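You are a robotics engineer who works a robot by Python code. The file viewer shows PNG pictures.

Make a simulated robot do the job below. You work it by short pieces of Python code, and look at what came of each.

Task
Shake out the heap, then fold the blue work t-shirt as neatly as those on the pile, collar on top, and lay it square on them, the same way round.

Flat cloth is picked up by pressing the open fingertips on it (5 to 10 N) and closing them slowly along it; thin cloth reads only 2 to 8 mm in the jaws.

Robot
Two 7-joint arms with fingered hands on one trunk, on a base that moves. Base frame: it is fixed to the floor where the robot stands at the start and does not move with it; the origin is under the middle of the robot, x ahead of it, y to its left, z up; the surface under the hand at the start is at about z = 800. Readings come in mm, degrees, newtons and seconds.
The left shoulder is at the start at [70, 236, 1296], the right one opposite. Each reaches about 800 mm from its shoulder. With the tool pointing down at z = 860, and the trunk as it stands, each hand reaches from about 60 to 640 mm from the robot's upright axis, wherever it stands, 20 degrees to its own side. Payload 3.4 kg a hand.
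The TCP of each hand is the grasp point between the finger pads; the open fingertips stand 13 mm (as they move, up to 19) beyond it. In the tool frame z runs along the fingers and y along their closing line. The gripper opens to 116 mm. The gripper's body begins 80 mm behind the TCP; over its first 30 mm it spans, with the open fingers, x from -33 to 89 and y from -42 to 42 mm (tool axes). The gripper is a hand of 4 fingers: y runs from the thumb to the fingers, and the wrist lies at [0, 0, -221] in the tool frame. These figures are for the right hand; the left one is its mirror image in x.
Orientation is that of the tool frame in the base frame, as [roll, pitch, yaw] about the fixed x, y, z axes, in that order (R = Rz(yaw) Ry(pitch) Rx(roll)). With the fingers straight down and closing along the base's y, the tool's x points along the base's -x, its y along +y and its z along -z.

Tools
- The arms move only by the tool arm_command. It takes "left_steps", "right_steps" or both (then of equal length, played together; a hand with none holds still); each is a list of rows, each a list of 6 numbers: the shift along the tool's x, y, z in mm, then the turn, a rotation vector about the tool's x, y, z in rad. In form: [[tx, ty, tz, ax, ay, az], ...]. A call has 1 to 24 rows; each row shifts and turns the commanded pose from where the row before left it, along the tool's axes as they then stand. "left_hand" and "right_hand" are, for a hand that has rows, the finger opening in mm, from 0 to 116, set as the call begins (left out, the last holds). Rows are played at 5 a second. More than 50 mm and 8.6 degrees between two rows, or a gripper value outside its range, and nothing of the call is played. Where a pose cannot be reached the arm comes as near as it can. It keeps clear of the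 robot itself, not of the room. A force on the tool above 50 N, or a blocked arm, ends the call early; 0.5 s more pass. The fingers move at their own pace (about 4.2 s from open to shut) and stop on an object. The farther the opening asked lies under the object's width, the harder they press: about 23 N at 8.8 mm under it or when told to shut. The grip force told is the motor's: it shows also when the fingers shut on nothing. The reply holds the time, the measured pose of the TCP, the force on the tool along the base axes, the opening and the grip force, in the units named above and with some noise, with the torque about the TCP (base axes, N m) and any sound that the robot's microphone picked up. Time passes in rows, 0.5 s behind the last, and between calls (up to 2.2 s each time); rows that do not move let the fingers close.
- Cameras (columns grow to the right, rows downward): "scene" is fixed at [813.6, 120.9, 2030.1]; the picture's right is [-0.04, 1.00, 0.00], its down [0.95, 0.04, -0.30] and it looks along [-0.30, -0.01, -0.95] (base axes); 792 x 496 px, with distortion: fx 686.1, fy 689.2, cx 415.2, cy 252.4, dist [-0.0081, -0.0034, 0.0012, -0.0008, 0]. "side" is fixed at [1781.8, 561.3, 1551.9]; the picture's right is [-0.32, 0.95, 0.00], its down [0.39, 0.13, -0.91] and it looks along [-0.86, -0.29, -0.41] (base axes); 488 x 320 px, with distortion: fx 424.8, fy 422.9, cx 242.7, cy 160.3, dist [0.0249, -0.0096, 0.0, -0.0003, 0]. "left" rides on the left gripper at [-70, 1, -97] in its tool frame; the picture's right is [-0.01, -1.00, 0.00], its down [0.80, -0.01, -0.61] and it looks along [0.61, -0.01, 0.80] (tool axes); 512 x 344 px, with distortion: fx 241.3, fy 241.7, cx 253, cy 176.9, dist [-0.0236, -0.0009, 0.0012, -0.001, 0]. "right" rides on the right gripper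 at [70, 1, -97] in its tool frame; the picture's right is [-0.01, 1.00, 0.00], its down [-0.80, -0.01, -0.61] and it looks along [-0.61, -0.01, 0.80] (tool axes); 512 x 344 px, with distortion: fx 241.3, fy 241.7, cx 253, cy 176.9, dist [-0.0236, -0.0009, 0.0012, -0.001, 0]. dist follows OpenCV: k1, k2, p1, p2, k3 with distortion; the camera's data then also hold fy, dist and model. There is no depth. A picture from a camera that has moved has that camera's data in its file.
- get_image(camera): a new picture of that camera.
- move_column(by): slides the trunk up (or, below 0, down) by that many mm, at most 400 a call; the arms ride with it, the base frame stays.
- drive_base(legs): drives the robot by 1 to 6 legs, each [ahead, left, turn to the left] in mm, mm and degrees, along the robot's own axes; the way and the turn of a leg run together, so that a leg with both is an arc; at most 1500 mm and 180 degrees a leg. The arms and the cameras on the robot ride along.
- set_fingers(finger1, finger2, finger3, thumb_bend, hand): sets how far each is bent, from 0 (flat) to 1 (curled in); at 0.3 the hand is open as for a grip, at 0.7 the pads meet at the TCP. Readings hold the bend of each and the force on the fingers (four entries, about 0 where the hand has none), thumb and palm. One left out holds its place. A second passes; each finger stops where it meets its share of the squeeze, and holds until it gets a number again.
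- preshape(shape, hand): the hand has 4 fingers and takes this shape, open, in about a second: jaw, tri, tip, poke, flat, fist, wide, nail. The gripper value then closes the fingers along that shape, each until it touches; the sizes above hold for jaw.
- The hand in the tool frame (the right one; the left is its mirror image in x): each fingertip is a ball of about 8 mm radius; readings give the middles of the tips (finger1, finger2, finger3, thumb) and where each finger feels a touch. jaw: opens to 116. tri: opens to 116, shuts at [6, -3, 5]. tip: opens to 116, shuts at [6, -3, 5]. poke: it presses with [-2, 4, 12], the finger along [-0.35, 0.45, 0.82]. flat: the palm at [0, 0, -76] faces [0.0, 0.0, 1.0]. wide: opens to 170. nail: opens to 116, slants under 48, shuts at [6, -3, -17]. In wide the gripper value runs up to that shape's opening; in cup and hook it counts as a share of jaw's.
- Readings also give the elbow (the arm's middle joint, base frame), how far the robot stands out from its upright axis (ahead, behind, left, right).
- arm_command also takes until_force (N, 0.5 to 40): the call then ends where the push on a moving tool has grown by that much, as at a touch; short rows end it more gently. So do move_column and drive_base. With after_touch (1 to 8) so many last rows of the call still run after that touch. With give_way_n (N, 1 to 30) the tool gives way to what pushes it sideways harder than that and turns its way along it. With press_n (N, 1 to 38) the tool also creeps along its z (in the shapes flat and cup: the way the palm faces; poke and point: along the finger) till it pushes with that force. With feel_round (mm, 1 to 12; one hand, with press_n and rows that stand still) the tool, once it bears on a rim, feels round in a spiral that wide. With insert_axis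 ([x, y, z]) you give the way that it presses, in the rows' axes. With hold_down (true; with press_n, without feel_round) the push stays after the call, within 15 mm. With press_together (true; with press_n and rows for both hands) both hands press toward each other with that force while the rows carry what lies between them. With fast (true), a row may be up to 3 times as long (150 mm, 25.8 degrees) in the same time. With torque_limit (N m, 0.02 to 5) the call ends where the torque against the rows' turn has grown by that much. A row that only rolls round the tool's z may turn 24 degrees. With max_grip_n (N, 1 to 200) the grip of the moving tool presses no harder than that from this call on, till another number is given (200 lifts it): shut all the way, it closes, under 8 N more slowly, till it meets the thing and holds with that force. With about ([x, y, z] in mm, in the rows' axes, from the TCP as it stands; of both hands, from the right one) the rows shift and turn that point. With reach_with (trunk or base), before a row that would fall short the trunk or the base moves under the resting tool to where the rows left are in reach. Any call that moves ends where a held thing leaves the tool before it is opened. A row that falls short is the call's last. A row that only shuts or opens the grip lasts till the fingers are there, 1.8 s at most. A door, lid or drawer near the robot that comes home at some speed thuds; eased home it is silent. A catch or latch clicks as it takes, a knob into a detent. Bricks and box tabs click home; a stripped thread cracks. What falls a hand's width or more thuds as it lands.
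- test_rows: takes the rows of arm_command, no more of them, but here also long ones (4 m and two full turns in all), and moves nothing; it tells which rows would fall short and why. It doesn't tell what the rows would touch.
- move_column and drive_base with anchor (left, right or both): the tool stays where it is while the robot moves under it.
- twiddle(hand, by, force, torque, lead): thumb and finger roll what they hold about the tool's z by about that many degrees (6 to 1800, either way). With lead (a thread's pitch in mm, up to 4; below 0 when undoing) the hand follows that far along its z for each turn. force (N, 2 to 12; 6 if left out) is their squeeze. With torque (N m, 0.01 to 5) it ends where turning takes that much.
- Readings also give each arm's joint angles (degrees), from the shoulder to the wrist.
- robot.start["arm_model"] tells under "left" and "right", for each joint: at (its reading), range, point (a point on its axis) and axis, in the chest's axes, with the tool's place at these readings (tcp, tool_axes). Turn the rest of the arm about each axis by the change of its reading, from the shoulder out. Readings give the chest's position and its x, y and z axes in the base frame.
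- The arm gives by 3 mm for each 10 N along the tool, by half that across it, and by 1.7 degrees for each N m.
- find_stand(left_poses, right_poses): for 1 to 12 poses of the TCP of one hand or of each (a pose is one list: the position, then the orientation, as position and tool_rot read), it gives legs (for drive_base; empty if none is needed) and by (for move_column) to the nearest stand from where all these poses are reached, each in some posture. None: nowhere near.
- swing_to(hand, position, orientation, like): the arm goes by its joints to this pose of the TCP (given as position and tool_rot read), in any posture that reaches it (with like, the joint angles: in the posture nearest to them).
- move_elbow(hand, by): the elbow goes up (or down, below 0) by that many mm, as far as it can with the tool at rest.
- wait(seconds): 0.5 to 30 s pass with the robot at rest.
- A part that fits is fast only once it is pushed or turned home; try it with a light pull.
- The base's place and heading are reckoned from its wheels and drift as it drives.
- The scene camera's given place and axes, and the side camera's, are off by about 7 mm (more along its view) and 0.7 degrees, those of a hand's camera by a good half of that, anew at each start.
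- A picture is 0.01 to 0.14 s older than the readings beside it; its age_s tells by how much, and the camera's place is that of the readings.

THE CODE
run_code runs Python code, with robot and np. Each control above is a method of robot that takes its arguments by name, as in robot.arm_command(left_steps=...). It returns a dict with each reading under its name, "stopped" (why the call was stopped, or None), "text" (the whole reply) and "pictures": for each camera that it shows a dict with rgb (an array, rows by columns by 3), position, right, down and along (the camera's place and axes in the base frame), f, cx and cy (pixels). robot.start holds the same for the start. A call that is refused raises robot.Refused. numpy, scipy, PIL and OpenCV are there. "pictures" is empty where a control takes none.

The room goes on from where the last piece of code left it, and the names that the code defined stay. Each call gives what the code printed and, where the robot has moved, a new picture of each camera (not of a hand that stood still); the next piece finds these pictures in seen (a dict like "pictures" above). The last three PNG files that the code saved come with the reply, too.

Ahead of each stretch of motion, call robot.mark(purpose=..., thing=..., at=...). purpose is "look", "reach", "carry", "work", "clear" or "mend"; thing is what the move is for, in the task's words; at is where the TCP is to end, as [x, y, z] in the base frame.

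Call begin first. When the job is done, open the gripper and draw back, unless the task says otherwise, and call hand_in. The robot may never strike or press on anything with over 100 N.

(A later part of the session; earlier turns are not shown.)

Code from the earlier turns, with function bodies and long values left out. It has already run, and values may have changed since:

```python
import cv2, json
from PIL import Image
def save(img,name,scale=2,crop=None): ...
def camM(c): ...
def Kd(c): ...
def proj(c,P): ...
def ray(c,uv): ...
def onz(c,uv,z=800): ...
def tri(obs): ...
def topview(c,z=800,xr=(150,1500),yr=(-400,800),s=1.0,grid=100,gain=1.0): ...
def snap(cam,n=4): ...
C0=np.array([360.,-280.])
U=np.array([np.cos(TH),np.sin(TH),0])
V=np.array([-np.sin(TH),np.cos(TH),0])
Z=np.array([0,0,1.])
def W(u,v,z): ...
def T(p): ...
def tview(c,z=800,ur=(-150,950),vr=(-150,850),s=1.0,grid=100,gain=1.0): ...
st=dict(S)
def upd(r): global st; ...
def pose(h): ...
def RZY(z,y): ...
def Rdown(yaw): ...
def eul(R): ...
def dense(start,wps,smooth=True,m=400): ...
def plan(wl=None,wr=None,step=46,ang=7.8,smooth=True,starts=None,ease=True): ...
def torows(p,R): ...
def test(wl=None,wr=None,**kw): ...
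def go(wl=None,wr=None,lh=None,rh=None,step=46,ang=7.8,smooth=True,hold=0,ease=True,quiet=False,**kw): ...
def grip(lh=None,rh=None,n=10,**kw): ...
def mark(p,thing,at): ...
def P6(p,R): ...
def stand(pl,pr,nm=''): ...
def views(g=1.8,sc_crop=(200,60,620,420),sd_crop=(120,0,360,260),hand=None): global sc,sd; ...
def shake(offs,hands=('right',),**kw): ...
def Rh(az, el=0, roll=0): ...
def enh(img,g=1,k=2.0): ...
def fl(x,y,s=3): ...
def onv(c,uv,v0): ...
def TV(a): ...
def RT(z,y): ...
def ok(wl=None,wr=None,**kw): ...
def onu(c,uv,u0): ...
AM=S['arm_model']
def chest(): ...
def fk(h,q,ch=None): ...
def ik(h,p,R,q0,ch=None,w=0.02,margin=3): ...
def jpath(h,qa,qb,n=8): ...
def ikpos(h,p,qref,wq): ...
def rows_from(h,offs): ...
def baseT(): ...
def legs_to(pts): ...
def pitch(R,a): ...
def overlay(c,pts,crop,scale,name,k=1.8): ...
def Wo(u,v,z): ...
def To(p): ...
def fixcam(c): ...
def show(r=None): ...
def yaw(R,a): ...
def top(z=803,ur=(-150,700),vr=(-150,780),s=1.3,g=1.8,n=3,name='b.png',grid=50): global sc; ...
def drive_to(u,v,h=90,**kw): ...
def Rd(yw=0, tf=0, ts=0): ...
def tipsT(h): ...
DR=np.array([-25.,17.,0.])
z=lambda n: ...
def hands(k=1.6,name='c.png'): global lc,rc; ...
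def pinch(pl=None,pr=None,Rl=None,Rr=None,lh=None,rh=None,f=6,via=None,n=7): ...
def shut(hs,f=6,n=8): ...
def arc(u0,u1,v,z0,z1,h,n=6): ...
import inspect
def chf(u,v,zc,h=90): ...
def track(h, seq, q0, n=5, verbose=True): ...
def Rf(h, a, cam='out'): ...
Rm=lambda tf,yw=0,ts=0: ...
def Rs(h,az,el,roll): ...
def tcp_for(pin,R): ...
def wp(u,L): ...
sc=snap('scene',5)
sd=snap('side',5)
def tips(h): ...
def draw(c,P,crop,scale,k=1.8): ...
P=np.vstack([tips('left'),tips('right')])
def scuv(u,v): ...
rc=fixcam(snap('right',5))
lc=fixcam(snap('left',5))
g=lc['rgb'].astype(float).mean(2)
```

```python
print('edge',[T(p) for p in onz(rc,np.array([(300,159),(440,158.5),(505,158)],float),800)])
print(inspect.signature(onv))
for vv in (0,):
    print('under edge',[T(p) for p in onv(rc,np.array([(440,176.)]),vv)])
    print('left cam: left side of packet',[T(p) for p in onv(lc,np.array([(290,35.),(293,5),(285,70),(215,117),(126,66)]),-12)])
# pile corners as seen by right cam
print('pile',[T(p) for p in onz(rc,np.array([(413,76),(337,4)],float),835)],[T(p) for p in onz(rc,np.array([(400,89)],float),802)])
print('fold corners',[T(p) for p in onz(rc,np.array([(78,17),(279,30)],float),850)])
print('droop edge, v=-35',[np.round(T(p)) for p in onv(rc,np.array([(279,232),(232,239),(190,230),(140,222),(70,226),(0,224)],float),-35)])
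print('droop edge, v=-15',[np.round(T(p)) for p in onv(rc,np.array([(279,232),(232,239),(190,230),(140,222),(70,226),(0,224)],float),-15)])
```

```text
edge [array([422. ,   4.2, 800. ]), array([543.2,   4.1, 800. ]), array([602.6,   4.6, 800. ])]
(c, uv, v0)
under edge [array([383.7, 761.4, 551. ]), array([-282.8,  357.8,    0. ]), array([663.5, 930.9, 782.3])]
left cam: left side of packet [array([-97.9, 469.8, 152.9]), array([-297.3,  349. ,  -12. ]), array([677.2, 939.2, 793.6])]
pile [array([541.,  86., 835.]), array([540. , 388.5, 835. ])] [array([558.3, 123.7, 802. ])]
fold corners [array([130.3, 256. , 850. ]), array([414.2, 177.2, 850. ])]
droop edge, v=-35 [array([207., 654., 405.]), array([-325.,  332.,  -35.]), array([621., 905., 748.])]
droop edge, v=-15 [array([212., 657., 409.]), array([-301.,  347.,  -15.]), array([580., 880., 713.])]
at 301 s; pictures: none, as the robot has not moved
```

```python
def Fseq(h,r0,bg,bl):
    s=1 if h=='left' else -1
    uc=272;hw=96;up=704
    return [('grasp',(uc-s*hw,-25,815),Rs(h,12,-15,r0),bg),
      ('lift1',(uc-s*hw,20,950),Rs(h,6,-12,r0-40),bg),
      ('lift2',(uc-s*hw,10,1170),Rs(h,-5,-8,r0-90),bg),
      ('over',(up-s*hw,110,1170),Rs(h,-5,-8,r0-90),bl),
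      ('mid',(up-s*hw,250,1030),Rs(h,-5,-18,r0-125),bl),
      ('end',(up-s*hw,395,868),Rs(h,-5,-28,r0-168),bl)]
bg=(272,-280,1170,90);bl=(704,-170,1170,90)
rng=np.random.default_rng(0)
for h in('left','right'):
    rg=np.array(AM[h]['range'])
    for r0 in (90,-90):
        print('=====',h,r0,'camera to','robot' if (h=='right')==(r0==90) else 'wall')
        seq=Fseq(h,r0,bg,bl);seen_=[]
        for j5,j6 in ((90,-70),(-90,70)):
            for j7 in (-120,0,120):
                q,e=ik(h,Wo(*seq[0][1]),seq[0][2],np.array([10,35,-35,105,j5,j6,j7],float),chf(*bg))
                key=(np.sign(q[5]),round(q[6]/90))
                if e<1 and key not in seen_:
                    seen_.append(key);track(h,seq,q);print()
```

```text
===== left 90 camera to wall
l grasp    [   8   76  -71  120   -2   27 -151] err 0.0 elb [-222. -191. 1079.]
l lift1    [ 29  87 -69 133 -12  33 -79] err 0.0 elb [-235. -185. 1141.]
l lift2    [ 46  96 -40 139  -4  51   8] err 0.0 elb [-237. -205. 1193.]
l over     [ 46  99 -41 141  -1  50   5] err 0.3 elb [ 195. -106. 1202.]
l mid      [ 52  65 -58 108 -38  59  48] err 0.0 elb [ 231.   13. 1098.]
l end      [ 62  28 -73  45 -45  74  69] err 0.0 elb [ 362.  124. 1060.]

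l grasp    [-32  61 -24 120 138 -35  62] err 0.0 elb [-198. -266. 1037.]
l lift1    [-19  83 -19 133 158 -34 110] err 0.0 elb [-234. -202. 1121.]
l lift2    [-28  73  21 141 161 -49 169] err 73.8 elb [-228. -223. 1096.]
l over     [-28  73  21 141 161 -51 169] err 73.9 elb [ 205. -114. 1095.]
l mid      [ 35  70 -58 112 161 -46 169] err 115.9 elb [ 219.  -25. 1085.]
l end      [ 54  11 -72   5 161 -86 169] err 177.2 elb [ 444.  123. 1017.]

l grasp    [ -41   35   -3  120  -73   56 -100] err 0.0 elb [-120. -340.  983.]
l lift1    [-30  52   2 133 -61  54 -40] err 0.0 elb [-180. -272. 1012.]
l lift2    [-12  79  22 139 -21  53  24] err 0.0 elb [-234. -196. 1126.]
l over     [-15  76  26 141 -24  54  28] err 0.3 elb [ 200.  -92. 1112.]
l mid      [-55 124  33 108  12  52  10] err 0.0 elb [ 252.   46. 1247.]
l end      [-63 144  25  93  27  34  39] err 83.1 elb [ 318.  111. 1252.]

===== left -90 camera to robot
l grasp    [ -41   35   -3  120  107  -56 -100] err 0.0 elb [-120. -340.  983.]
l lift1    [-30  52   2 133 119 -54 -40] err 0.0 elb [-181. -272. 1012.]
l lift2    [-12  80  22 139 159 -53  24] err 0.0 elb [-234. -196. 1127.]
l over     [-15  76  26 141 156 -54  28] err 0.3 elb [ 200.  -92. 1112.]
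l mid      [ 34  57 -35 108 130 -66  57] err 0.0 elb [ 248.    8. 1050.]
l end      [ 55  25 -54  45 118 -79  73] err 0.0 elb [ 372.  117. 1038.]

l grasp    [  44   76 -110  120 -161  -29 -168] err 0.0 elb [-222. -155. 1096.]
l lift1    [  97   79 -144  130 -161  -34 -111] err 23.2 elb [-229. -143. 1156.]
l lift2    [ 139   73 -144  130 -161  -54  -18] err 59.0 elb [-221. -135. 1226.]
l over     [ 139   74 -144  132 -161  -54  -18] err 57.3 elb [ 210.  -27. 1224.]
l mid      [ 118   54 -144  105 -161  -54    3] err 52.3 elb [ 257.   61. 1234.]
l end      [  88   20 -144   45 -157  -70   46] err 12.4 elb [ 389.  157. 1138.]

l grasp    [-32  61 -24 120 -42  35  62] err 0.0 elb [-198. -266. 1037.]
l lift1    [-19  83 -19 133 -22  34 110] err 0.0 elb [-234. -202. 1121.]
l lift2    [ 10 120 -11 139  26  55 159] err 0.0 elb [-204. -208. 1304.]
l over     [ 13 121 -15 141  26  55 158] err 0.4 elb [ 231. -108. 1308.]
l mid      [-44 144  11 108  40  60 169] err 0.2 elb [ 312.   71. 1314.]
l end      [-63 144  21 104  71  25 169] err 103.1 elb [ 316.  111. 1250.]

===== right 90 camera to robot
r grasp    [ -41   35   -3  120  107  -55 -100] err 0.0 elb [ 665. -340.  982.]
r lift1    [-30  52   2 133 119 -54 -40] err 0.0 elb [ 726. -272. 1012.]
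r lift2    [-11  80  21 139 159 -53  24] err 0.0 elb [ 780. -195. 1127.]
r over     [-14  76  25 141 156 -54  28] err 0.5 elb [1209.  -91. 1113.]
r mid      [ 35  57 -36 108 130 -66  57] err 0.0 elb [1162.    8. 1050.]
r end      [ 55  25 -55  45 119 -79  73] err 0.0 elb [1037.  117. 1038.]

r grasp    [  44   75 -110  120 -161  -28 -168] err 0.0 elb [ 767. -155. 1096.]
r lift1    [  97   79 -144  130 -161  -33 -111] err 22.9 elb [ 774. -142. 1156.]
r lift2    [ 139   73 -144  130 -161  -54  -18] err 58.4 elb [ 766. -134. 1227.]
r over     [ 139   74 -144  132 -161  -53  -18] err 56.6 elb [1199.  -26. 1224.]
r mid      [ 118   54 -144  105 -161  -54    3] err 51.7 elb [1152.   61. 1234.]
r end      [  88   20 -144   45 -157  -70   46] err 12.1 elb [1020.  157. 1138.]

r grasp    [-32  62 -24 120 -42  34  62] err 0.0 elb [ 744. -265. 1037.]
r lift1    [-18  83 -20 133 -23  34 110] err 0.0 elb [ 779. -202. 1119.]
r lift2    [ 10 119 -11 139  25  54 160] err 0.0 elb [ 751. -208. 1300.]
r over     [ 13 120 -14 141  26  55 159] err 0.5 elb [1181. -107. 1304.]
r mid      [-44 144  11 108  40  60 169] err 0.4 elb [1097.   71. 1314.]
r end      [-63 144  21 104  71  25 169] err 103.2 elb [1093.  111. 1250.]

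===== right -90 camera to wall
r grasp    [   9   76  -71  120   -2   27 -151] err 0.0 elb [ 767. -190. 1078.]
r lift1    [ 30  87 -69 133 -12  33 -79] err 0.0 elb [ 781. -185. 1140.]
r lift2    [ 47  95 -41 139  -5  50   8] err 0.0 elb [ 783. -204. 1190.]
r over     [ 47  98 -42 141  -2  50   6] err 0.6 elb [1214. -104. 1199.]
r mid      [ 52  65 -59 108 -37  59  48] err 0.0 elb [1178.   14. 1098.]
r end      [ 62  28 -74  45 -44  74  69] err 0.0 elb [1047.  125. 1060.]

r grasp    [-32  62 -24 120 138 -34  62] err 0.0 elb [ 744. -265. 1037.]
r lift1    [-18  83 -20 133 157 -34 110] err 0.0 elb [ 779. -202. 1119.]
r lift2    [-27  73  20 141 161 -49 169] err 74.0 elb [ 773. -221. 1095.]
r over     [-28  73  20 141 161 -51 169] err 74.1 elb [1205. -113. 1094.]
r mid      [ 35  70 -58 112 161 -46 169] err 116.0 elb [1190.  -25. 1084.]
r end      [ 54  11 -72   5 161 -86 169] err 177.4 elb [ 965.  123. 1017.]

r grasp    [ -41   35   -3  120  -73   55 -100] err 0.0 elb [ 665. -340.  982.]
r lift1    [-30  52   2 133 -61  54 -40] err 0.0 elb [ 726. -272. 1011.]
r lift2    [-11  80  21 139 -21  53  24] err 0.0 elb [ 780. -195. 1127.]
r over     [-14  77  25 141 -23  54  27] err 0.6 elb [1210.  -91. 1114.]
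r mid      [-55 125  33 108  13  51  10] err 0.0 elb [1157.   47. 1248.]
r end      [-63 144  25  93  26  34  40] err 83.2 elb [1092.  111. 1251.]
at 301 s; pictures: none, as the robot has not moved
```

```python
EDGE=4.5
def handpts(h,w):
    s=1 if h=='right' else -1
    P=[];t=w/2+8;k=np.interp(w,[0,40,116],[44,55,63])
    for x in(-19,19):
        for y in(-1,1):
            a=np.array([x,33*y,-80]);b=np.array([x,k*y,-42-w*0.05]);c=np.array([x,t*y,7])
            for f in np.linspace(0,1,4):P.append((*(a+(b-a)*f),11))
            for f in np.linspace(0,1,5)[1:]:P.append((*(b+(c-b)*f),10-2*f))
    for zz in(-95,-120):
        for x in(-15,15):
            for y in(-24,24):P.append((x,y,zz,18))
    for zz,r in((-150,36),(-180,40),(-221,55)):P.append((0,0,zz,r))
    P+= [(s*50,0,-97,14),(s*72,0,-97,20)]
    return np.array(P,float)
def boxd(Q,r,lo,hi):
    d=np.maximum(np.maximum(np.array(lo)-Q,Q-np.array(hi)),0);return np.linalg.norm(d,axis=1)-r
def Tarr(P): return (P+TV(DR)-np.r_[C0,0])@np.c_[U,V,Z]
def clear(h,p,R,w,boxes):
    H=handpts(h,w);Q=Tarr(p+R.apply(H[:,:3]));return [round(float(boxd(Q,H[:,3],*b).min())) for b in boxes]
TAB=((0,EDGE,770),(1460,742,800));CL=((145,-55,725),(415,270,855))
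def lead(h,pos,R,w):
    s=1 if h=='right' else -1
    return Wo(*pos)-R.apply([19,s*(w/2+8),7]),R
print(Tarr(np.array([pose('left')[0]])),To(pose('left')[0]))
W0=80
pre={'left':[(Wo(140,-95,840),Rs('left',62,-36,-6)),(Wo(112,-88,790),Rs('left',32,-32,-10)),lead('left',(108,-8,765),Rs('left',12,-20,-12),W0)],
     'right':[(Wo(420,-95,840),Rs('right',62,-36,-6)),(Wo(450,-88,790),Rs('right',32,-32,-10)),lead('right',(455,-8,765),Rs('right',12,-20,-12),W0)]}
b=baseT()+DR;B=(b[0],b[1],st['chest position'][2],b[2])
P=plan(pre['left'],pre['right'])
for h in P:
    print(h,[clear(h,p,P[h][1][i],W0,[TAB,CL]) for i,p in enumerate(P[h][0])])
    p,R=pose(h)
    track(h,[('now',To(p),R,B)]+[(str(i),To(w[0]),w[1],B) for i,w in enumerate(pre[h])],st[h+'_joint angles'])
ok(pre['left'],pre['right'])
```

```text
[[172.9 -69.4 859.1]] [172.9 -69.4 859.1]
left [[72, 3], [75, 10], [79, 20], [82, 25], [83, 30], [77, 33], [67, 35], [56, 38], [44, 41], [37, 43], [33, 41], [23, 38], [10, 32], [1, 29]]
l now      [  0  65 -59 136 -56 -67  10] err 0.0 elb [ -91. -408.  990.]
l 0        [  0 101 -46 141 -24 -23  16] err 6.1 elb [-126. -404. 1163.]
l 1        [ -52  118   -8  110 -128  -36  116] err 0.2 elb [ -97. -307. 1183.]
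l 2        [ -63  125    0   97 -141  -50  126] err 49.4 elb [ -78. -271. 1175.]
right [[71, 2], [74, 9], [78, 18], [80, 23], [80, 28], [76, 32], [68, 36], [58, 41], [47, 45], [39, 46], [31, 42], [22, 39], [10, 34], [1, 32]]
r now      [  94  -14 -141  115 -159  112   60] err 0.0 elb [ 535. -162. 1126.]
r 0        [ 119    4 -144  138 -161   66   55] err 22.4 elb [ 621. -174. 1242.]
r 1        [ -20    2   -2  124 -132   70 -138] err 14.4 elb [ 625. -488.  861.]
r 2        [  -3    6    2   94 -105   81 -163] err 0.0 elb [ 647. -407.  855.]
rows 13 ['right hand would fall short: row 4, 5, 6, 7, 8, 9, 10, 11, 12, 13 (row 4: joint 3, 5 at its end (1 is at the shoulder); short by 5.0 mm and 3.0 degrees; another posture of the arm reaches the last pose; with reach_with the robot looks for a place from which the rows are in reach)']
at 301 s; pictures: scene, side
```

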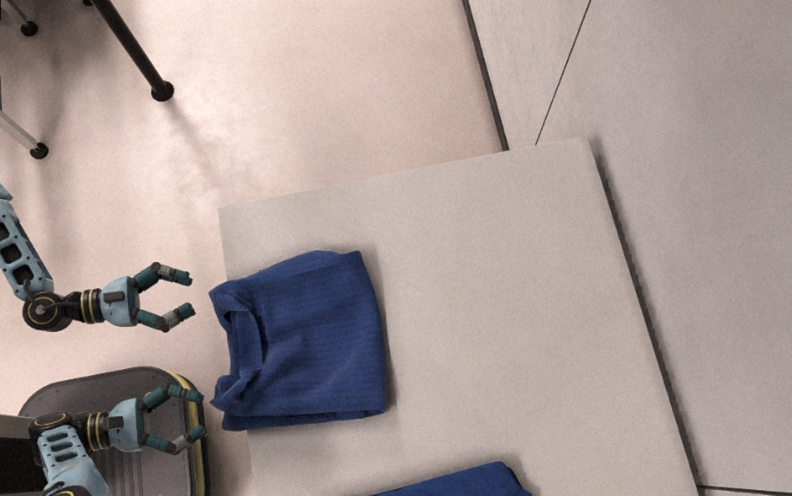

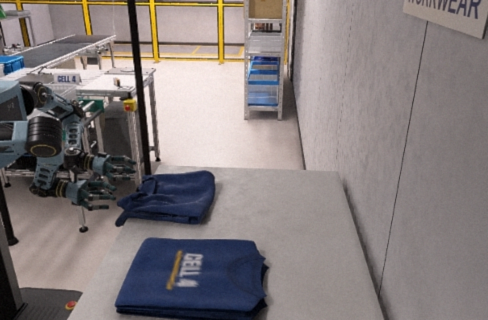

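```python
CH=chest()
def swing_check(h,qa,qb,w=80,n=11):
    pa=fk(h,qa,CH)[0];pb=fk(h,qb,CH)[0];d=(pb-pa)/np.linalg.norm(pb-pa)
    for t in np.linspace(0,1,n):
        p,R,pts=fk(h,qa+(qb-qa)*t,CH)
        s=np.clip((p-pa)@d,0,np.linalg.norm(pb-pa))
        print('   ',np.round(To(p)),'dev',round(np.linalg.norm(p-pa-s*d)),'clear',clear(h,p,R,w,[TAB,CL]),'elb',np.round(To(pts[3])),'wr',np.round(To(pts[5])))
for h,u,q0 in(('left',95,[5,25,-25,90,90,-80,-140]),('right',470,[5,20,-20,95,-90,75,-140])):
    p,R=lead(h,(u,-35,765),Rs(h,18,-20,-35),W0)
    qb,e=ik(h,p,R,np.array(q0,float),CH);print(h,np.round(qb),round(e,2),To(p))
    swing_check(h,np.array(st[h+'_joint angles']),qb)
```

```text
left [ -10.   34.   11.   88.  106.  -82. -147.] 0.01 [108.2 -83.5 778.6]
    [173. -73. 860.] dev 0 clear [75, 6] elb [ -92. -413.  984.] wr [ 173. -291.  896.]
    [132. -54. 815.] dev 25 clear [38, -8] elb [ -86. -412.  974.] wr [ 165. -259.  891.]
    [ 95. -49. 771.] dev 38 clear [24, -9] elb [ -79. -413.  964.] wr [ 152. -228.  888.]
    [ 68. -56. 732.] dev 68 clear [36, 3] elb [ -72. -414.  955.] wr [ 134. -200.  886.]
    [ 54. -70. 699.] dev 97 clear [60, 21] elb [ -64. -416.  946.] wr [ 112. -174.  886.]
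    [ 55. -88. 676.] dev 115 clear [72, 38] elb [ -57. -418.  938.] wr [  85. -153.  886.]
    [  69. -103.  666.] dev 121 clear [83, 49] elb [ -49. -421.  930.] wr [  54. -138.  884.]
    [  90. -111.  672.] dev 112 clear [83, 55] elb [ -41. -425.  923.] wr [  20. -129.  881.]
    [ 109. -109.  694.] dev 89 clear [78, 53] elb [ -33. -429.  916.] wr [ -16. -127.  875.]
    [118. -98. 731.] dev 51 clear [58, 38] elb [ -25. -434.  909.] wr [ -54. -133.  866.]
    [108. -84. 779.] dev 0 clear [32, 42] elb [ -17. -440.  903.] wr [ -90. -148.  854.]
right [ -11.   22.   -7.  106.  -94.   62. -132.] 0.01 [456.8 -83.5 778.6]
    [384. -72. 860.] dev 0 clear [75, 4] elb [ 532. -165. 1129.] wr [ 383. -290.  895.]
    [ 346. -128.  814.] dev 81 clear [113, 48] elb [ 544. -165. 1085.] wr [ 338. -321.  924.]
    [ 307. -184.  793.] dev 151 clear [153, 93] elb [ 557. -173. 1042.] wr [ 306. -326.  962.]
    [ 271. -227.  793.] dev 204 clear [187, 127] elb [ 572. -188. 1001.] wr [ 291. -307.  999.]
    [ 241. -251.  809.] dev 235 clear [205, 135] elb [ 588. -209.  964.] wr [ 295. -268. 1023.]
    [ 223. -250.  830.] dev 242 clear [194, 123] elb [ 606. -238.  930.] wr [ 318. -219. 1028.]
    [ 223. -227.  846.] dev 224 clear [167, 101] elb [ 625. -272.  902.] wr [ 359. -172. 1012.]
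    [ 245. -188.  849.] dev 182 clear [128, 63] elb [ 646. -312.  882.] wr [ 417. -135.  978.]
    [ 292. -144.  837.] dev 120 clear [84, 22] elb [ 668. -356.  869.] wr [ 489. -117.  934.]
    [ 363. -106.  811.] dev 58 clear [50, -7] elb [ 690. -401.  866.] wr [ 569. -122.  890.]
    [457. -84. 779.] dev 0 clear [32, 43] elb [ 712. -447.  873.] wr [ 655. -148.  854.]
at 301 s; pictures: none, as the robot has not moved
```

```python
def trows(wl,wr,starts=None):
    P=plan(wl,wr,step=46,ang=7.8)
    n=len(list(P.values())[0][0])-1
    idx=np.unique(np.round(np.linspace(0,n,min(n,24)+1)).astype(int))
    return robot.test_rows(**{h+'_steps':torows(p[idx],R[idx]) for h,(p,R) in P.items()}),n
def cont(h):
    u=178 if h=='left' else 366
    return [lead(h,(u,-8,765),Rs(h,18,-20,-35),W0),lead(h,(u,-7,800),Rs(h,12,-18,-88),W0)]
for h,u1,u2,u3 in(('left',140,112,95),('right',415,450,470)):
  for e1,e2,a2 in((-45,-60,45),(-55,-70,40),(-60,-60,20),(-50,-50,30),(-65,-75,10)):
    w=[(Wo(u1,-105,825),Rs(h,85,e1,0)),(Wo(u2,-105,790),Rs(h,a2,e2,-20)),lead(h,(u3,-35,765),Rs(h,18,-20,-35),W0)]
    r,n=trows(*((w+cont(h),None) if h=='left' else (None,w+cont(h))))
    print(h,e1,e2,a2,n,[l[:150] for l in r['text'].split('\n') if 'fingertips at' not in l])
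print(r['text']);print(r.keys())
```

```text
left -45 -60 45 24 ['left hand would fall short: row 3, 4, 5 (row 3: joint 4 at its end (1 is at the shoulder); short by 7.0 mm and 4.0 degrees; another posture of the arm']
left -55 -70 40 27 ['left hand would fall short: row 3, 4, 5, 6, 7, 8, 9 (row 3: joint 4 at its end (1 is at the shoulder); short by 6.0 mm and 4.0 degrees; another postur']
left -60 -60 20 28 ['left hand would fall short: row 3, 4, 5, 6, 7, 8, 9 (row 3: joint 4 at its end (1 is at the shoulder); short by 15.0 mm and 12.0 degrees; another post']
left -50 -50 30 25 ['left hand would fall short: row 3, 4, 5, 6, 7, 8 (row 3: joint 4 at its end (1 is at the shoulder); short by 6.0 mm and 4.0 degrees; another posture o']
left -65 -75 10 32 ['left hand would fall short: row 2, 3, 4, 5, 6, 7, 8, 9 (row 2: joint 4 at its end (1 is at the shoulder); short by 5.0 mm and 4.0 degrees; another pos']
right -45 -60 45 25 ['every row is in reach']
right -55 -70 40 27 ['every row is in reach']
right -60 -60 20 29 ['every row is in reach']
right -50 -50 30 25 ['every row is in reach']
right -65 -75 10 33 ['every row is in reach']
every row is in reach
right fingertips at the last pose, as now bent (base frame): [[741.0, -204.0, 815.0], [742.0, -242.0, 814.0], [724.0, -244.0, 867.0], [723.0, -206.0, 868.0]]
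dict_keys(['stopped', 'text', 'every row is in reach', 'right fingertips at the last pose, as now bent (base frame)', 'pictures'])
at 301 s; pictures: scene, side
```

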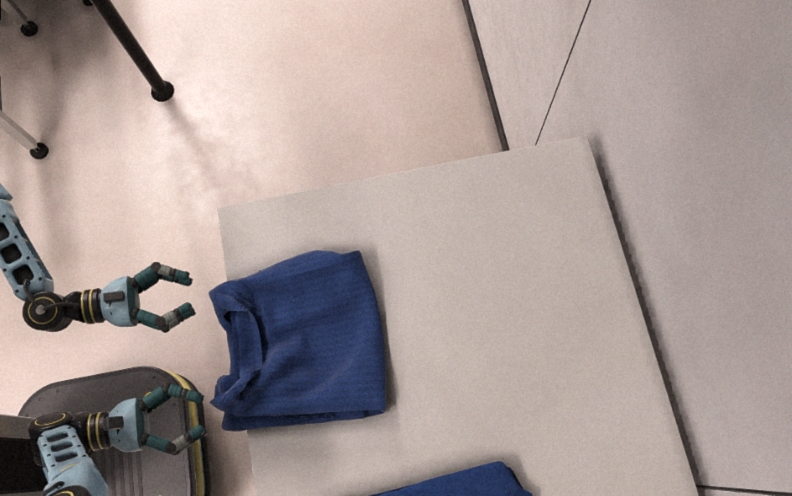

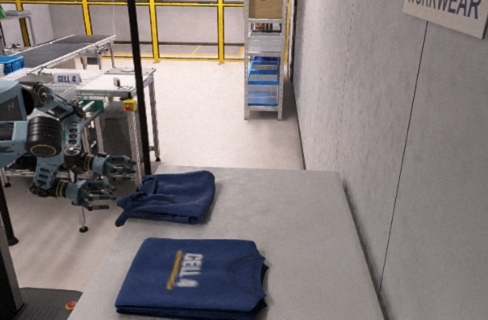

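```python
wl=[(Wo(122,-88,795),Rs('left',84,-34,0)),(Wo(92,-88,752),Rs('left',48,-42,-18)),lead('left',(100,-25,762),Rs('left',18,-20,-35),W0)]
wr=[(Wo(415,-103,825),Rs('right',85,-45,0)),(Wo(450,-100,790),Rs('right',36,-52,-20)),lead('right',(465,-25,762),Rs('right',18,-20,-35),W0)]
r,n=trows(wl+cont('left'),wr+cont('right'));print(n,[l[:250] for l in r['text'].split('\n') if 'fingertips at' not in l])
P=plan(wl,wr)
cl={h:[clear(h,p,P[h][1][i],min(W0,40+6*i),[TAB,CL]) for i,p in enumerate(P[h][0])] for h in P}
print(cl)
good='every row is in reach' in r['text'] and min(c[0] for h in cl for c in cl[h])>8 and min(c[1] for h in cl for c in cl[h])>-3
if good and ok(wl,wr):
    mark('reach','blue work t-shirt: collar end, both corners',Wo(272,-25,815))
    go(wl,wr,lh=W0,rh=W0)
    hands(k=1.3)
```

```text
24 ['every row is in reach']
{'left': [[72, 3], [72, 7], [74, 4], [72, 8], [68, 11], [64, 13], [60, 17], [55, 21], [51, 25], [49, 28], [48, 32], [46, 35], [42, 36], [35, 35], [27, 32], [23, 31]], 'right': [[71, 2], [76, 9], [84, 11], [89, 16], [87, 22], [84, 25], [78, 31], [70, 38], [63, 43], [57, 47], [51, 50], [47, 48], [41, 44], [34, 40], [26, 34], [23, 32]]}
rows 15 ['every row is in reach']
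t 307.5 stopped None base [ 381.4 -490.2   90. ] chest z 1128.1
  left [113.9 -67.4 772.1] z [ 89  29 -34] F [ 4.3 -1.4  6.1] w 81.0 gf 0.0 elb [ -71. -419.  955.] q [  -9   52   -8   87  127  -66 -155]
  right [452.8 -67.3 771.6] z [-89  29 -34] F [-0.3  2.4  0.6] w 79.4 gf 0.1 elb [ 834. -270. 1050.] q [  66   59 -115  104 -153  -22  -27]
at 308 s; pictures: scene, right, left, side, c.png
```

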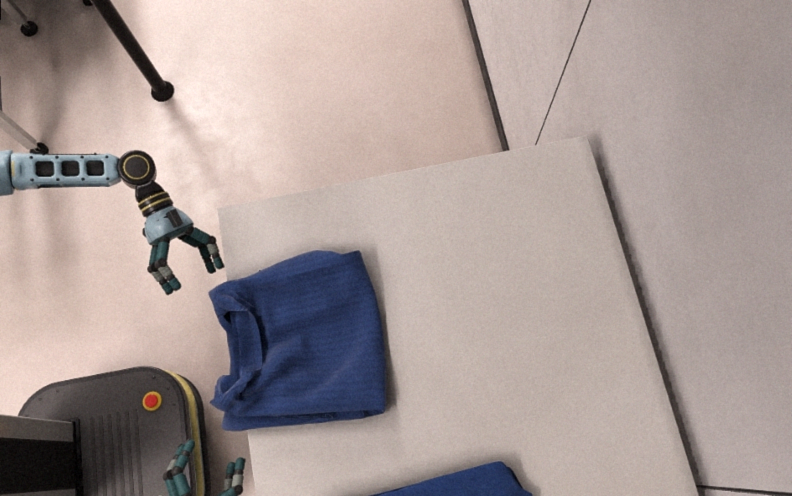

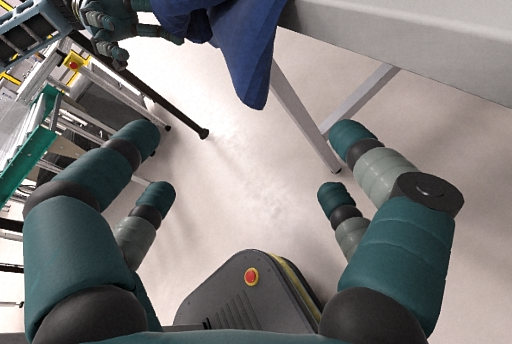

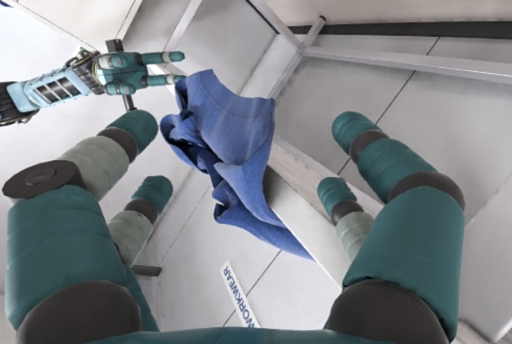

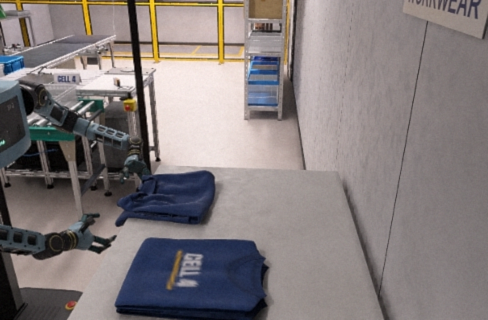

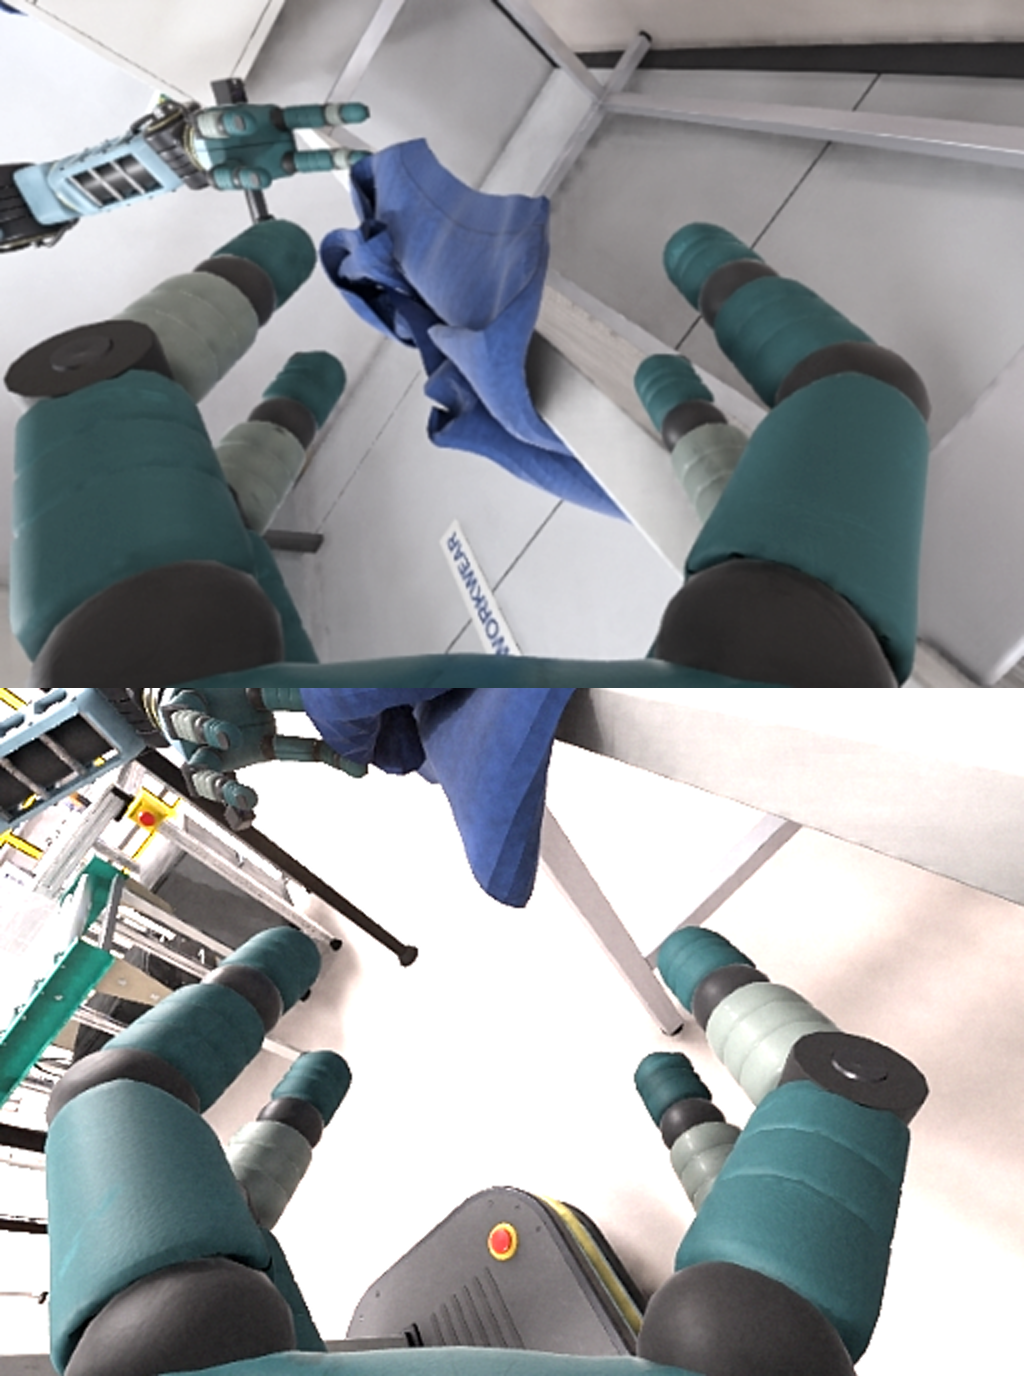

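```python
CH=chest()
qa=np.array(st['right_joint angles'])
for pos,o in (((465,-25,762),(18,-20,-35)),((470,-20,760),(20,-20,-40))):
    p,R=lead('right',pos,Rs('right',*o),W0)
    qb,e=ik('right',p,R,np.array([-5,30,-20,104,-90,60,-135.]),CH);print(np.round(qb),round(e,2))
    swing_check('right',qa,qb)
b=baseT()+DR;B=(b[0],b[1],st['chest position'][2],b[2])
def Fseq2(h):
    s=1 if h=='left' else -1
    uc=272;hw=94;up=704;bl=(704,-170,1128,90)
    return [('entry',To(lead(h,(uc-s*hw,-8,762),Rs(h,18,-20,-35),W0)[0]),Rs(h,18,-20,-35),B),
      ('grasp',(uc-s*hw,-25,815),Rs(h,12,-18,-90),B),
      ('lift1',(uc-s*hw,-20,950),Rs(h,6,-14,-125),B),
      ('lift2',(uc-s*hw,-60,1150),Rs(h,0,-10,-175),B),
      ('lift3',(B[0]-s*hw,-190,1170),Rs(h,-5,-10,-180),B),
      ('over',(up-s*hw,125,1170),Rs(h,-5,-10,-180),bl),
      ('mid',(up-s*hw,250,1030),Rs(h,-5,-18,-215),bl),
      ('end',(up-s*hw,395,868),Rs(h,-5,-28,-258),bl)]
track('left',Fseq2('left'),st['left_joint angles']);print()
track('right',Fseq2('right'),qb)
```

```text
[  -9.   29.  -14.  106.  -88.   54. -132.] 0.0
    [453. -70. 773.] dev 0 clear [20, 29] elb [ 835. -272. 1050.] wr [ 651. -134.  849.]
    [428. -49. 776.] dev 33 clear [-2, 8] elb [ 825. -270. 1029.] wr [ 621. -130.  851.]
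    [408. -34. 779.] dev 58 clear [-9, -8] elb [ 815. -272. 1008.] wr [ 594. -127.  856.]
    [394. -24. 780.] dev 76 clear [-11, -8] elb [ 805. -279.  986.] wr [ 573. -124.  862.]
    [385. -18. 780.] dev 86 clear [-11, -9] elb [ 795. -289.  965.] wr [ 560. -121.  868.]
    [381. -18. 778.] dev 89 clear [-11, -9] elb [ 786. -303.  945.] wr [ 554. -119.  873.]
    [383. -21. 776.] dev 85 clear [-11, -9] elb [ 776. -322.  927.] wr [ 557. -116.  876.]
    [391. -29. 775.] dev 75 clear [-11, -8] elb [ 767. -343.  912.] wr [ 568. -115.  876.]
    [405. -41. 774.] dev 57 clear [-6, -4] elb [ 759. -369.  899.] wr [ 588. -117.  872.]
    [425. -55. 774.] dev 32 clear [7, 11] elb [ 750. -396.  890.] wr [ 616. -124.  863.]
    [452. -74. 776.] dev 0 clear [23, 32] elb [ 742. -427.  885.] wr [ 650. -138.  851.]
[  -9.   29.  -14.  106.  -89.   53. -125.] 0.0
    [453. -70. 773.] dev 0 clear [20, 29] elb [ 835. -272. 1050.] wr [ 651. -134.  849.]
    [427. -50. 777.] dev 31 clear [-1, 8] elb [ 825. -270. 1029.] wr [ 620. -130.  852.]
    [407. -34. 781.] dev 57 clear [-9, -8] elb [ 815. -272. 1007.] wr [ 593. -126.  857.]
    [392. -24. 783.] dev 76 clear [-11, -8] elb [ 805. -278.  986.] wr [ 572. -124.  863.]
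    [383. -17. 784.] dev 87 clear [-11, -9] elb [ 795. -289.  965.] wr [ 559. -121.  869.]
    [379. -16. 783.] dev 91 clear [-11, -9] elb [ 785. -303.  945.] wr [ 553. -118.  875.]
    [382. -18. 782.] dev 87 clear [-11, -9] elb [ 776. -322.  927.] wr [ 556. -116.  878.]
    [390. -25. 780.] dev 76 clear [-11, -9] elb [ 767. -343.  911.] wr [ 568. -115.  878.]
    [405. -35. 778.] dev 58 clear [-9, -8] elb [ 758. -369.  898.] wr [ 588. -117.  873.]
    [426. -49. 778.] dev 33 clear [3, 0] elb [ 749. -397.  889.] wr [ 616. -124.  865.]
    [454. -66. 778.] dev 0 clear [18, 21] elb [ 741. -427.  884.] wr [ 650. -138.  853.]
l entry    [  -4   48  -15   93  120  -57 -147] err 0.0 elb [ -51. -410.  937.]
l grasp    [ 11  52 -25  85 128 -65 -94] err 0.0 elb [ -61. -362.  959.]
l lift1    [ 24  61 -26  93 139 -70 -48] err 0.0 elb [ -88. -343. 1009.]
l lift2    [ 46  72 -27 101 154 -76  21] err 0.0 elb [-110. -336. 1080.]
l lift3    [ 25  82  -5 135 161 -54  32] err 0.0 elb [-125. -381. 1105.]
l over     [ 18  82   2 136 161 -54  33] err 0.0 elb [ 198.  -65. 1103.]
l mid      [ 42  59 -38 110 133 -66  62] err 0.0 elb [ 243.   17. 1028.]
l end      [ 58  30 -57  53 121 -78  79] err 0.0 elb [ 353.  116. 1010.]

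r entry    [   1   17  -26  100 -104   49 -122] err 0.0 elb [ 687. -393.  864.]
r grasp    [  9  14 -21  95 -99  61 -70] err 0.0 elb [ 676. -355.  869.]
r lift1    [ 20  15 -18 103 -95  72 -20] err 0.0 elb [ 678. -306.  887.]
r lift2    [ 42  13 -14 112 -88  81  57] err 0.0 elb [ 671. -224.  947.]
r lift3    [ 29  22  10 135 -65  92  74] err 0.0 elb [ 727. -275.  924.]
r over     [ 29  22  11 136 -64  92  75] err 0.0 elb [1050.   43.  923.]
r mid      [ 25  25  -3 110 -77  95  77] err 0.0 elb [1056.   29.  916.]
r end      [ 47  16 -20  53 -92  93  83] err 0.0 elb [1009.  108.  966.]
at 308 s; pictures: none, as the robot has not moved
```

```python
res=[]
pe=lead('right',(440,-8,762),Rs('right',18,-20,-35),W0)[0]
for u in (465,520,570):
  for v in (-60,-110,-160):
    for zz in (700,762):
      for az,el in ((18,-20),(5,-20),(18,-45),(0,-40)):
        p,R=lead('right',(u,v,zz),Rs('right',az,el,-35),W0)
        qb,e=ik('right',p,R,np.array([-5,30,-20,104,-90,60,-135.]),CH)
        if e>1: continue
        ps=[fk('right',qa+(qb-qa)*t,CH) for t in np.linspace(0,1,13)]
        c=np.array([clear('right',a[0],a[1],W0,[TAB,CL]) for a in ps]).min(0)
        L=sum(np.linalg.norm(ps[i+1][0]-ps[i][0]) for i in range(12))+np.linalg.norm(p-pe)
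        if c.min()>=8: res.append((round(L),u,v,zz,az,el,c.tolist(),np.round(qb).astype(int).tolist()))
for r_ in sorted(res)[:10]:print(r_)
save(enh(lc['rgb'],1,1.15)[::-1,::-1],'a.png',5,(170,60,400,290))
```

```text
(412, 520, -160, 762, 0, -40, [9, 9], [-30, 47, -1, 128, -95, 67, -128])
(428, 520, -160, 700, 0, -40, [12, 11], [-26, 46, -11, 117, -95, 61, -136])
at 308 s; pictures: a.png
```

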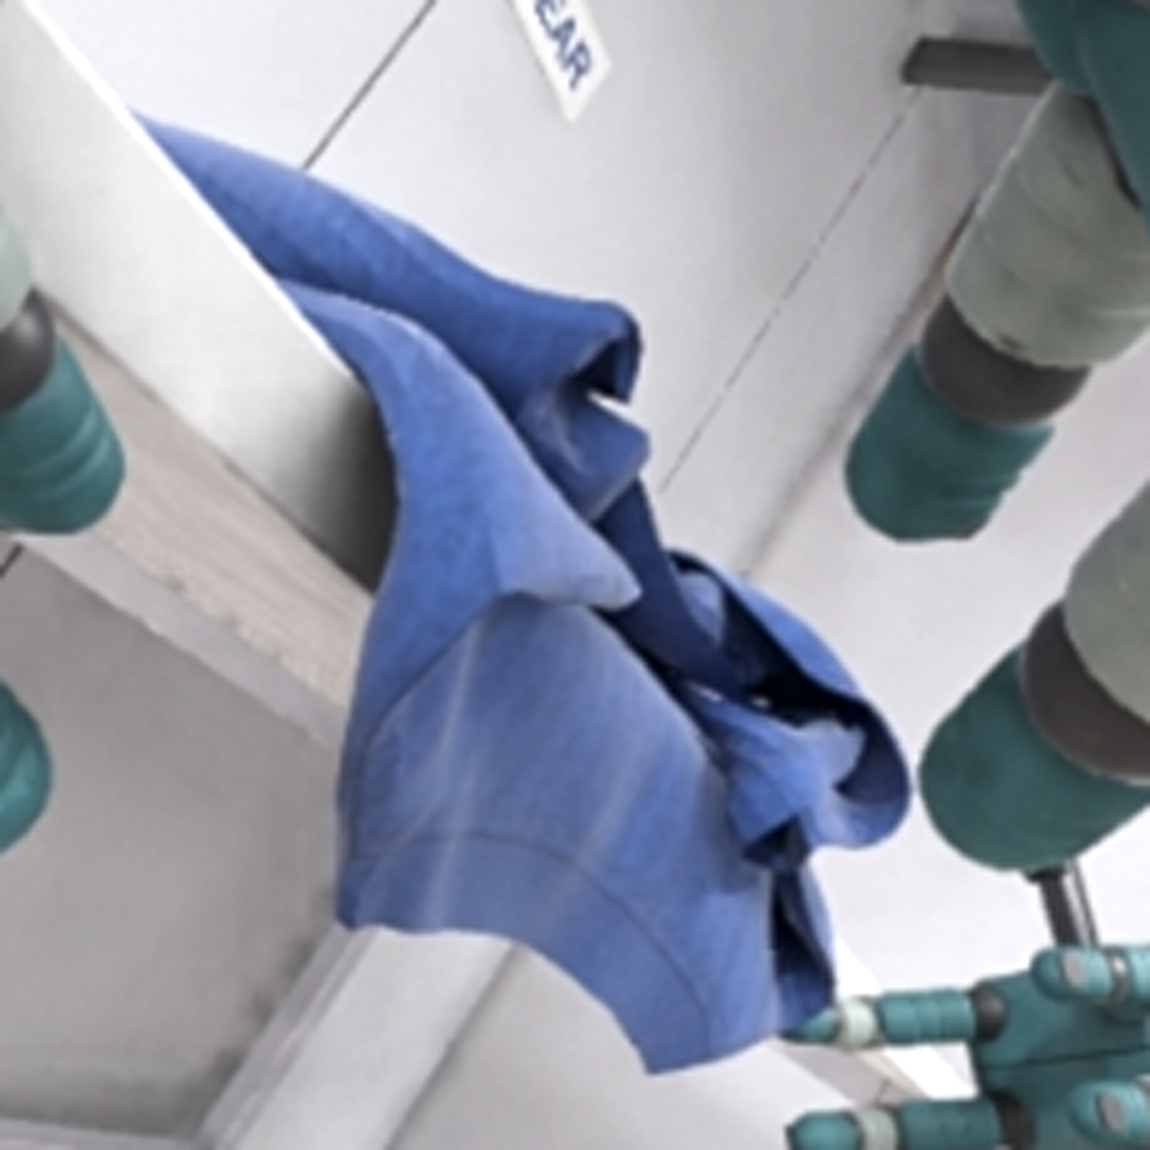

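```python
def zl(x,y): return (511-(170+x/5),343-(60+y/5))
def onU(c,uv,u0):
    v=ray(c,np.array([uv],float))[0];o=T(c['position']);d=v@np.c_[U,V,Z];t=(u0-o[0])/d[0];return np.round(o+t*d)
print('left side edge',[onU(lc,zl(*p),u) for p,u in (((365,392),148),((400,500),149),((375,600),151),((345,780),158))])
print('left neck point',[onU(lc,zl(340,918),u) for u in (195,210)],'right neck',[onU(lc,zl(650,1072),u) for u in (335,350)])
print('left hem',[onU(lc,zl(*p),u) for p,u in (((625,305),165),((635,395),180),((640,440),175),((640,595),225))])
print('table edge',onU(lc,zl(365,392),148),onU(lc,zl(378,590),170))
print('right edge',[onU(rc,p,u) for p,u in (((286,3),411),((277,28),409),((272,70),406),((262,108),403),((240,100),390))])
p0,R0=pose('right')
w=[(p0-V*72+U*25,R0)]
qa2,e=ik('right',w[0][0],R0,qa,CH)
pb,Rb=lead('right',(485,-90,762),Rs('right',18,-20,-35),W0)
qb,e=ik('right',pb,Rb,np.array([-5,30,-20,104,-90,60,-135.]),CH);print(np.round(qa2),np.round(qb),e)
swing_check('right',qa2,qb)
ok(None,w)
```

```text
left side edge [array([148.,  -9., 798.]), array([149., -27., 785.]), array([151., -32., 771.]), array([158., -40., 748.])]
left neck point [array([195., -27., 729.]), array([210., -18., 726.])] right neck [array([335., -38., 728.]), array([350., -33., 727.])]
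left hem [array([165., -29., 835.]), array([180., -29., 827.]), array([175., -39., 818.]), array([225., -25., 808.])]
table edge [148.  -9. 798.] [170. -15. 775.]
right edge [array([411.,   0., 796.]), array([409.,  -9., 789.]), array([406., -23., 772.]), array([403., -41., 755.]), array([390., -48., 763.])]
[  60.   70. -115.  115. -153.  -22.  -36.] [ -25.   32.   -7.  116.  -86.   53. -136.] 0.005616498085220746
    [ 478. -139.  772.] dev 0 clear [88, 76] elb [ 862. -321. 1058.] wr [ 676. -203.  848.]
    [ 452. -121.  770.] dev 27 clear [69, 47] elb [ 853. -315. 1038.] wr [ 645. -195.  849.]
    [ 429. -107.  770.] dev 53 clear [55, 23] elb [ 843. -314. 1015.] wr [ 618. -189.  853.]
    [411. -98. 770.] dev 74 clear [46, 5] elb [ 833. -319.  992.] wr [ 595. -185.  858.]
    [397. -93. 771.] dev 88 clear [41, -8] elb [ 822. -330.  970.] wr [ 578. -181.  864.]
    [390. -92. 772.] dev 94 clear [40, -8] elb [ 811. -346.  949.] wr [ 570. -177.  869.]
    [391. -94. 773.] dev 93 clear [42, -8] elb [ 800. -367.  931.] wr [ 572. -174.  872.]
    [399. -99. 774.] dev 83 clear [48, -8] elb [ 789. -393.  917.] wr [ 583. -173.  872.]
    [ 415. -108.  774.] dev 64 clear [57, 8] elb [ 778. -423.  907.] wr [ 604. -176.  868.]
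    [ 440. -121.  775.] dev 37 clear [69, 34] elb [ 767. -456.  903.] wr [ 633. -185.  861.]
    [ 472. -139.  776.] dev 0 clear [87, 70] elb [ 756. -490.  904.] wr [ 670. -203.  851.]
rows 2 ['every row is in reach']
at 308 s; pictures: scene, side
```

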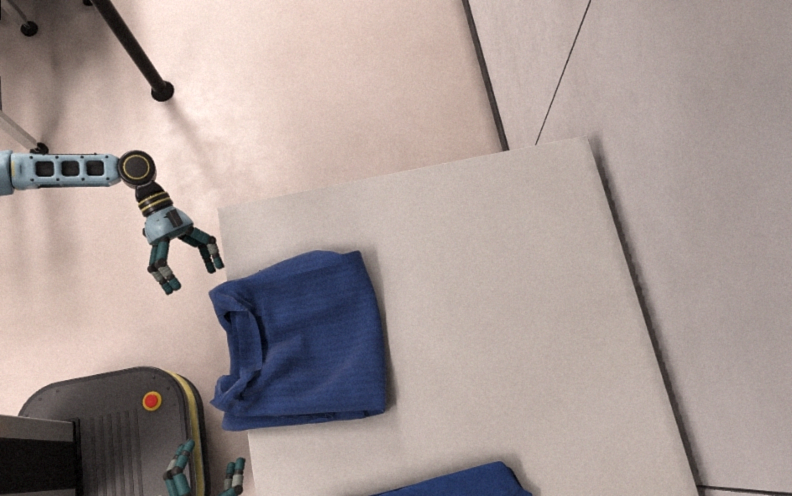

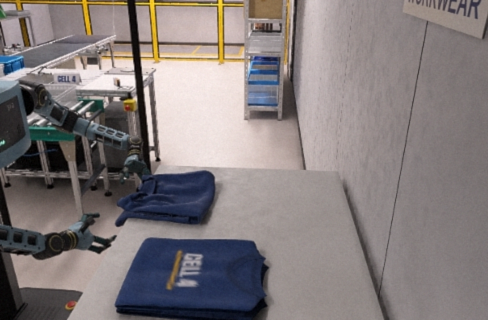

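```python
print('L top edge',[np.round(T(p),1) for p in onz(lc,np.array([zl(22,0),zl(150,140),zl(270,277),zl(362,383)]),800)])
for zb in (768,770,772):print('L bottom edge',zb,[np.round(T(p),1) for p in onz(lc,np.array([zl(48,295),zl(200,440),zl(372,593)]),zb)])
for zb in (768,770,772):print('R bottom edge',zb,[np.round(T(p),1) for p in onz(rc,np.array([(279,26),(400,67),(510,108)],float),zb)])
w=[(p0-V*72+U*62,R0)]
pb,Rb=lead('right',(520,-90,762),Rs('right',18,-20,-35),W0)
if ok(None,w):
    mark('mend','right wrist posture for the turn-over',pb)
    go(None,w,quiet=True)
    CH=chest();qa2=np.array(st['right_joint angles'])
    qb,e=ik('right',pb,Rb,np.array([-15,30,-15,108,-88,58,-135.]),CH);print(qa2,np.round(qb),e)
    ps=[fk('right',qa2+(qb-qa2)*t,CH) for t in np.linspace(0,1,15)]
    c=np.array([clear('right',a[0],a[1],W0,[TAB,CL]) for a in ps]).min(0);print(c)
    if c.min()>12:
        try:
            r=upd(robot.swing_to(hand='right',position=[float(x) for x in pb],orientation=[float(x) for x in Rb.as_euler('xyz',degrees=True)],like=[float(x) for x in qb]));show(r)
        except robot.Refused as e: print(e)
```

```text
L top edge [array([ 75. ,  -2.6, 800. ]), array([ 96.7,  -4.6, 800. ]), array([123.5,  -5.2, 800. ]), array([149.7,  -5.5, 800. ])]
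L bottom edge 768 [array([ 71.1, -53.2, 768. ]), array([ 94. , -50.7, 768. ]), array([126.1, -51.8, 768. ])]
L bottom edge 770 [array([ 77.5, -42. , 770. ]), array([103.2, -39.2, 770. ]), array([139.4, -40.5, 770. ])]
L bottom edge 772 [array([ 83.8, -30.9, 772. ]), array([112.5, -27.8, 772. ]), array([152.7, -29.3, 772. ])]
R bottom edge 768 [array([369.9,   6.2, 768. ]), array([466.3,   8.7, 768. ]), array([507.3,   9.3, 768. ])]
R bottom edge 770 [array([373.6,   5. , 770. ]), array([467.8,   7.3, 770. ]), array([507.9,   8. , 770. ])]
R bottom edge 772 [array([377.2,   3.7, 772. ]), array([469.3,   6. , 772. ]), array([508.5,   6.6, 772. ])]
rows 4 ['every row is in reach']
[  68.8   73.9 -125.6  113.8 -155.6  -27.9  -34.1] [ -27.   32.   -0.  114.  -81.   58. -140.] 0.0038398690766598266
[25  4]
at 309 s; pictures: scene, right, side
```

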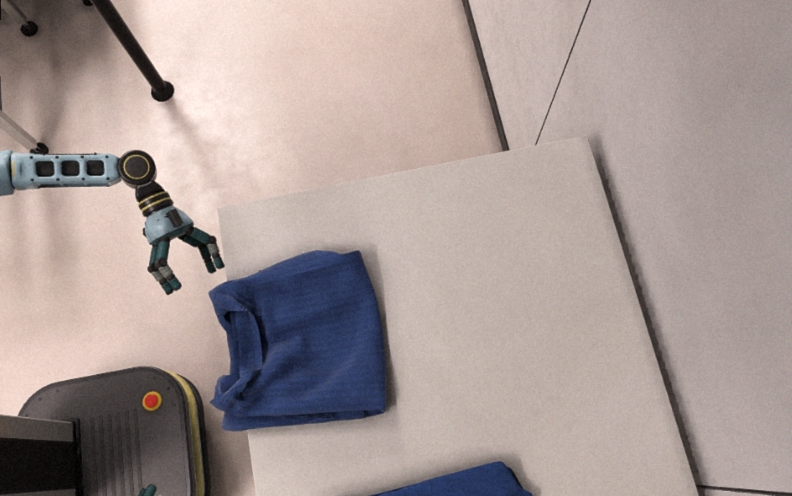

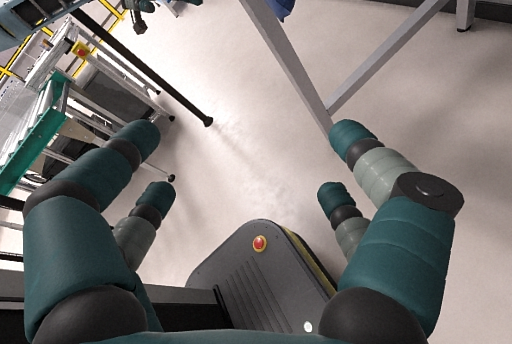

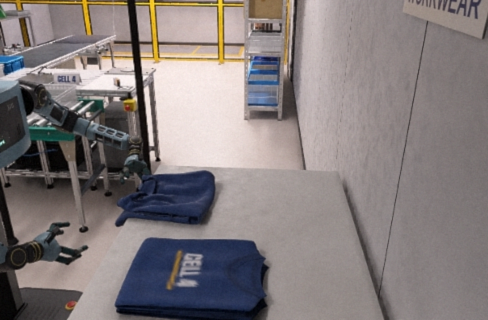

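```python
best=None
for u,v in ((530,-95),(545,-100),(555,-110)):
    pb,Rb=lead('right',(u,v,762),Rs('right',18,-20,-35),W0)
    qb,e=ik('right',pb,Rb,np.array([-15,45,-25,110,-80,50,-135.]),CH)
    ps=[fk('right',qa2+(qb-qa2)*t,CH) for t in np.linspace(0,1,15)]
    c=np.array([clear('right',a[0],a[1],W0,[TAB,CL]) for a in ps]).min(0);print(u,v,np.round(qb),round(e,2),c)
    if c.min()>14 and best is None: best=(pb,Rb,qb)
if best:
    pb,Rb,qb=best
    track('right',Fseq2('right'),qb)
    try:
        r=upd(robot.swing_to(hand='right',position=[float(x) for x in pb],orientation=[float(x) for x in Rb.as_euler('xyz',degrees=True)],like=[float(x) for x in qb]));show(r)
    except robot.Refused as e: print(e)
```

```text
530 -95 [ -28.   45.   -5.  115.  -70.   49. -145.] 0.01 [37 36]
545 -100 [ -31.   44.   -2.  114.  -68.   51. -147.] 0.01 [36 34]
555 -110 [ -34.   43.    2.  115.  -67.   53. -148.] 0.01 [38 37]
r entry    [   2   19  -28  100 -103   47 -122] err 0.0 elb [ 695. -389.  866.]
r grasp    [ 10  17 -23  95 -97  59 -70] err 0.0 elb [ 686. -352.  872.]
r lift1    [ 21  17 -20 103 -93  70 -20] err 0.0 elb [ 690. -304.  892.]
r lift2    [ 43  16 -16 112 -85  78  57] err 0.0 elb [ 688. -224.  953.]
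r lift3    [ 29  27   9 135 -62  88  72] err 0.0 elb [ 747. -283.  930.]
r over     [ 28  27  10 136 -62  88  73] err 0.0 elb [1070.   35.  929.]
r mid      [ 26  29  -6 110 -74  91  76] err 0.0 elb [1072.   26.  924.]
r end      [ 47  18 -24  53 -89  91  83] err 0.0 elb [1015.  108.  969.]
t 311.9 stopped None base [ 381.4 -490.2   90. ] chest z 1128.3
  left [113.7 -66.8 772.6] z [ 89  29 -34] F [ 3.8 -1.6  5.7] w 81.0 gf 0.1 elb [ -71. -417.  955.] q [  -9   52   -8   87  127  -66 -155]
  right [ 516.8 -143.7  775.7] z [-89  29 -34] F [-0.7  2.5  0.8] w 79.4 gf 0.1 elb [ 804. -486.  942.] q [ -29   44   -5  115  -70   49 -145]
at 312 s; pictures: scene, right, side
```

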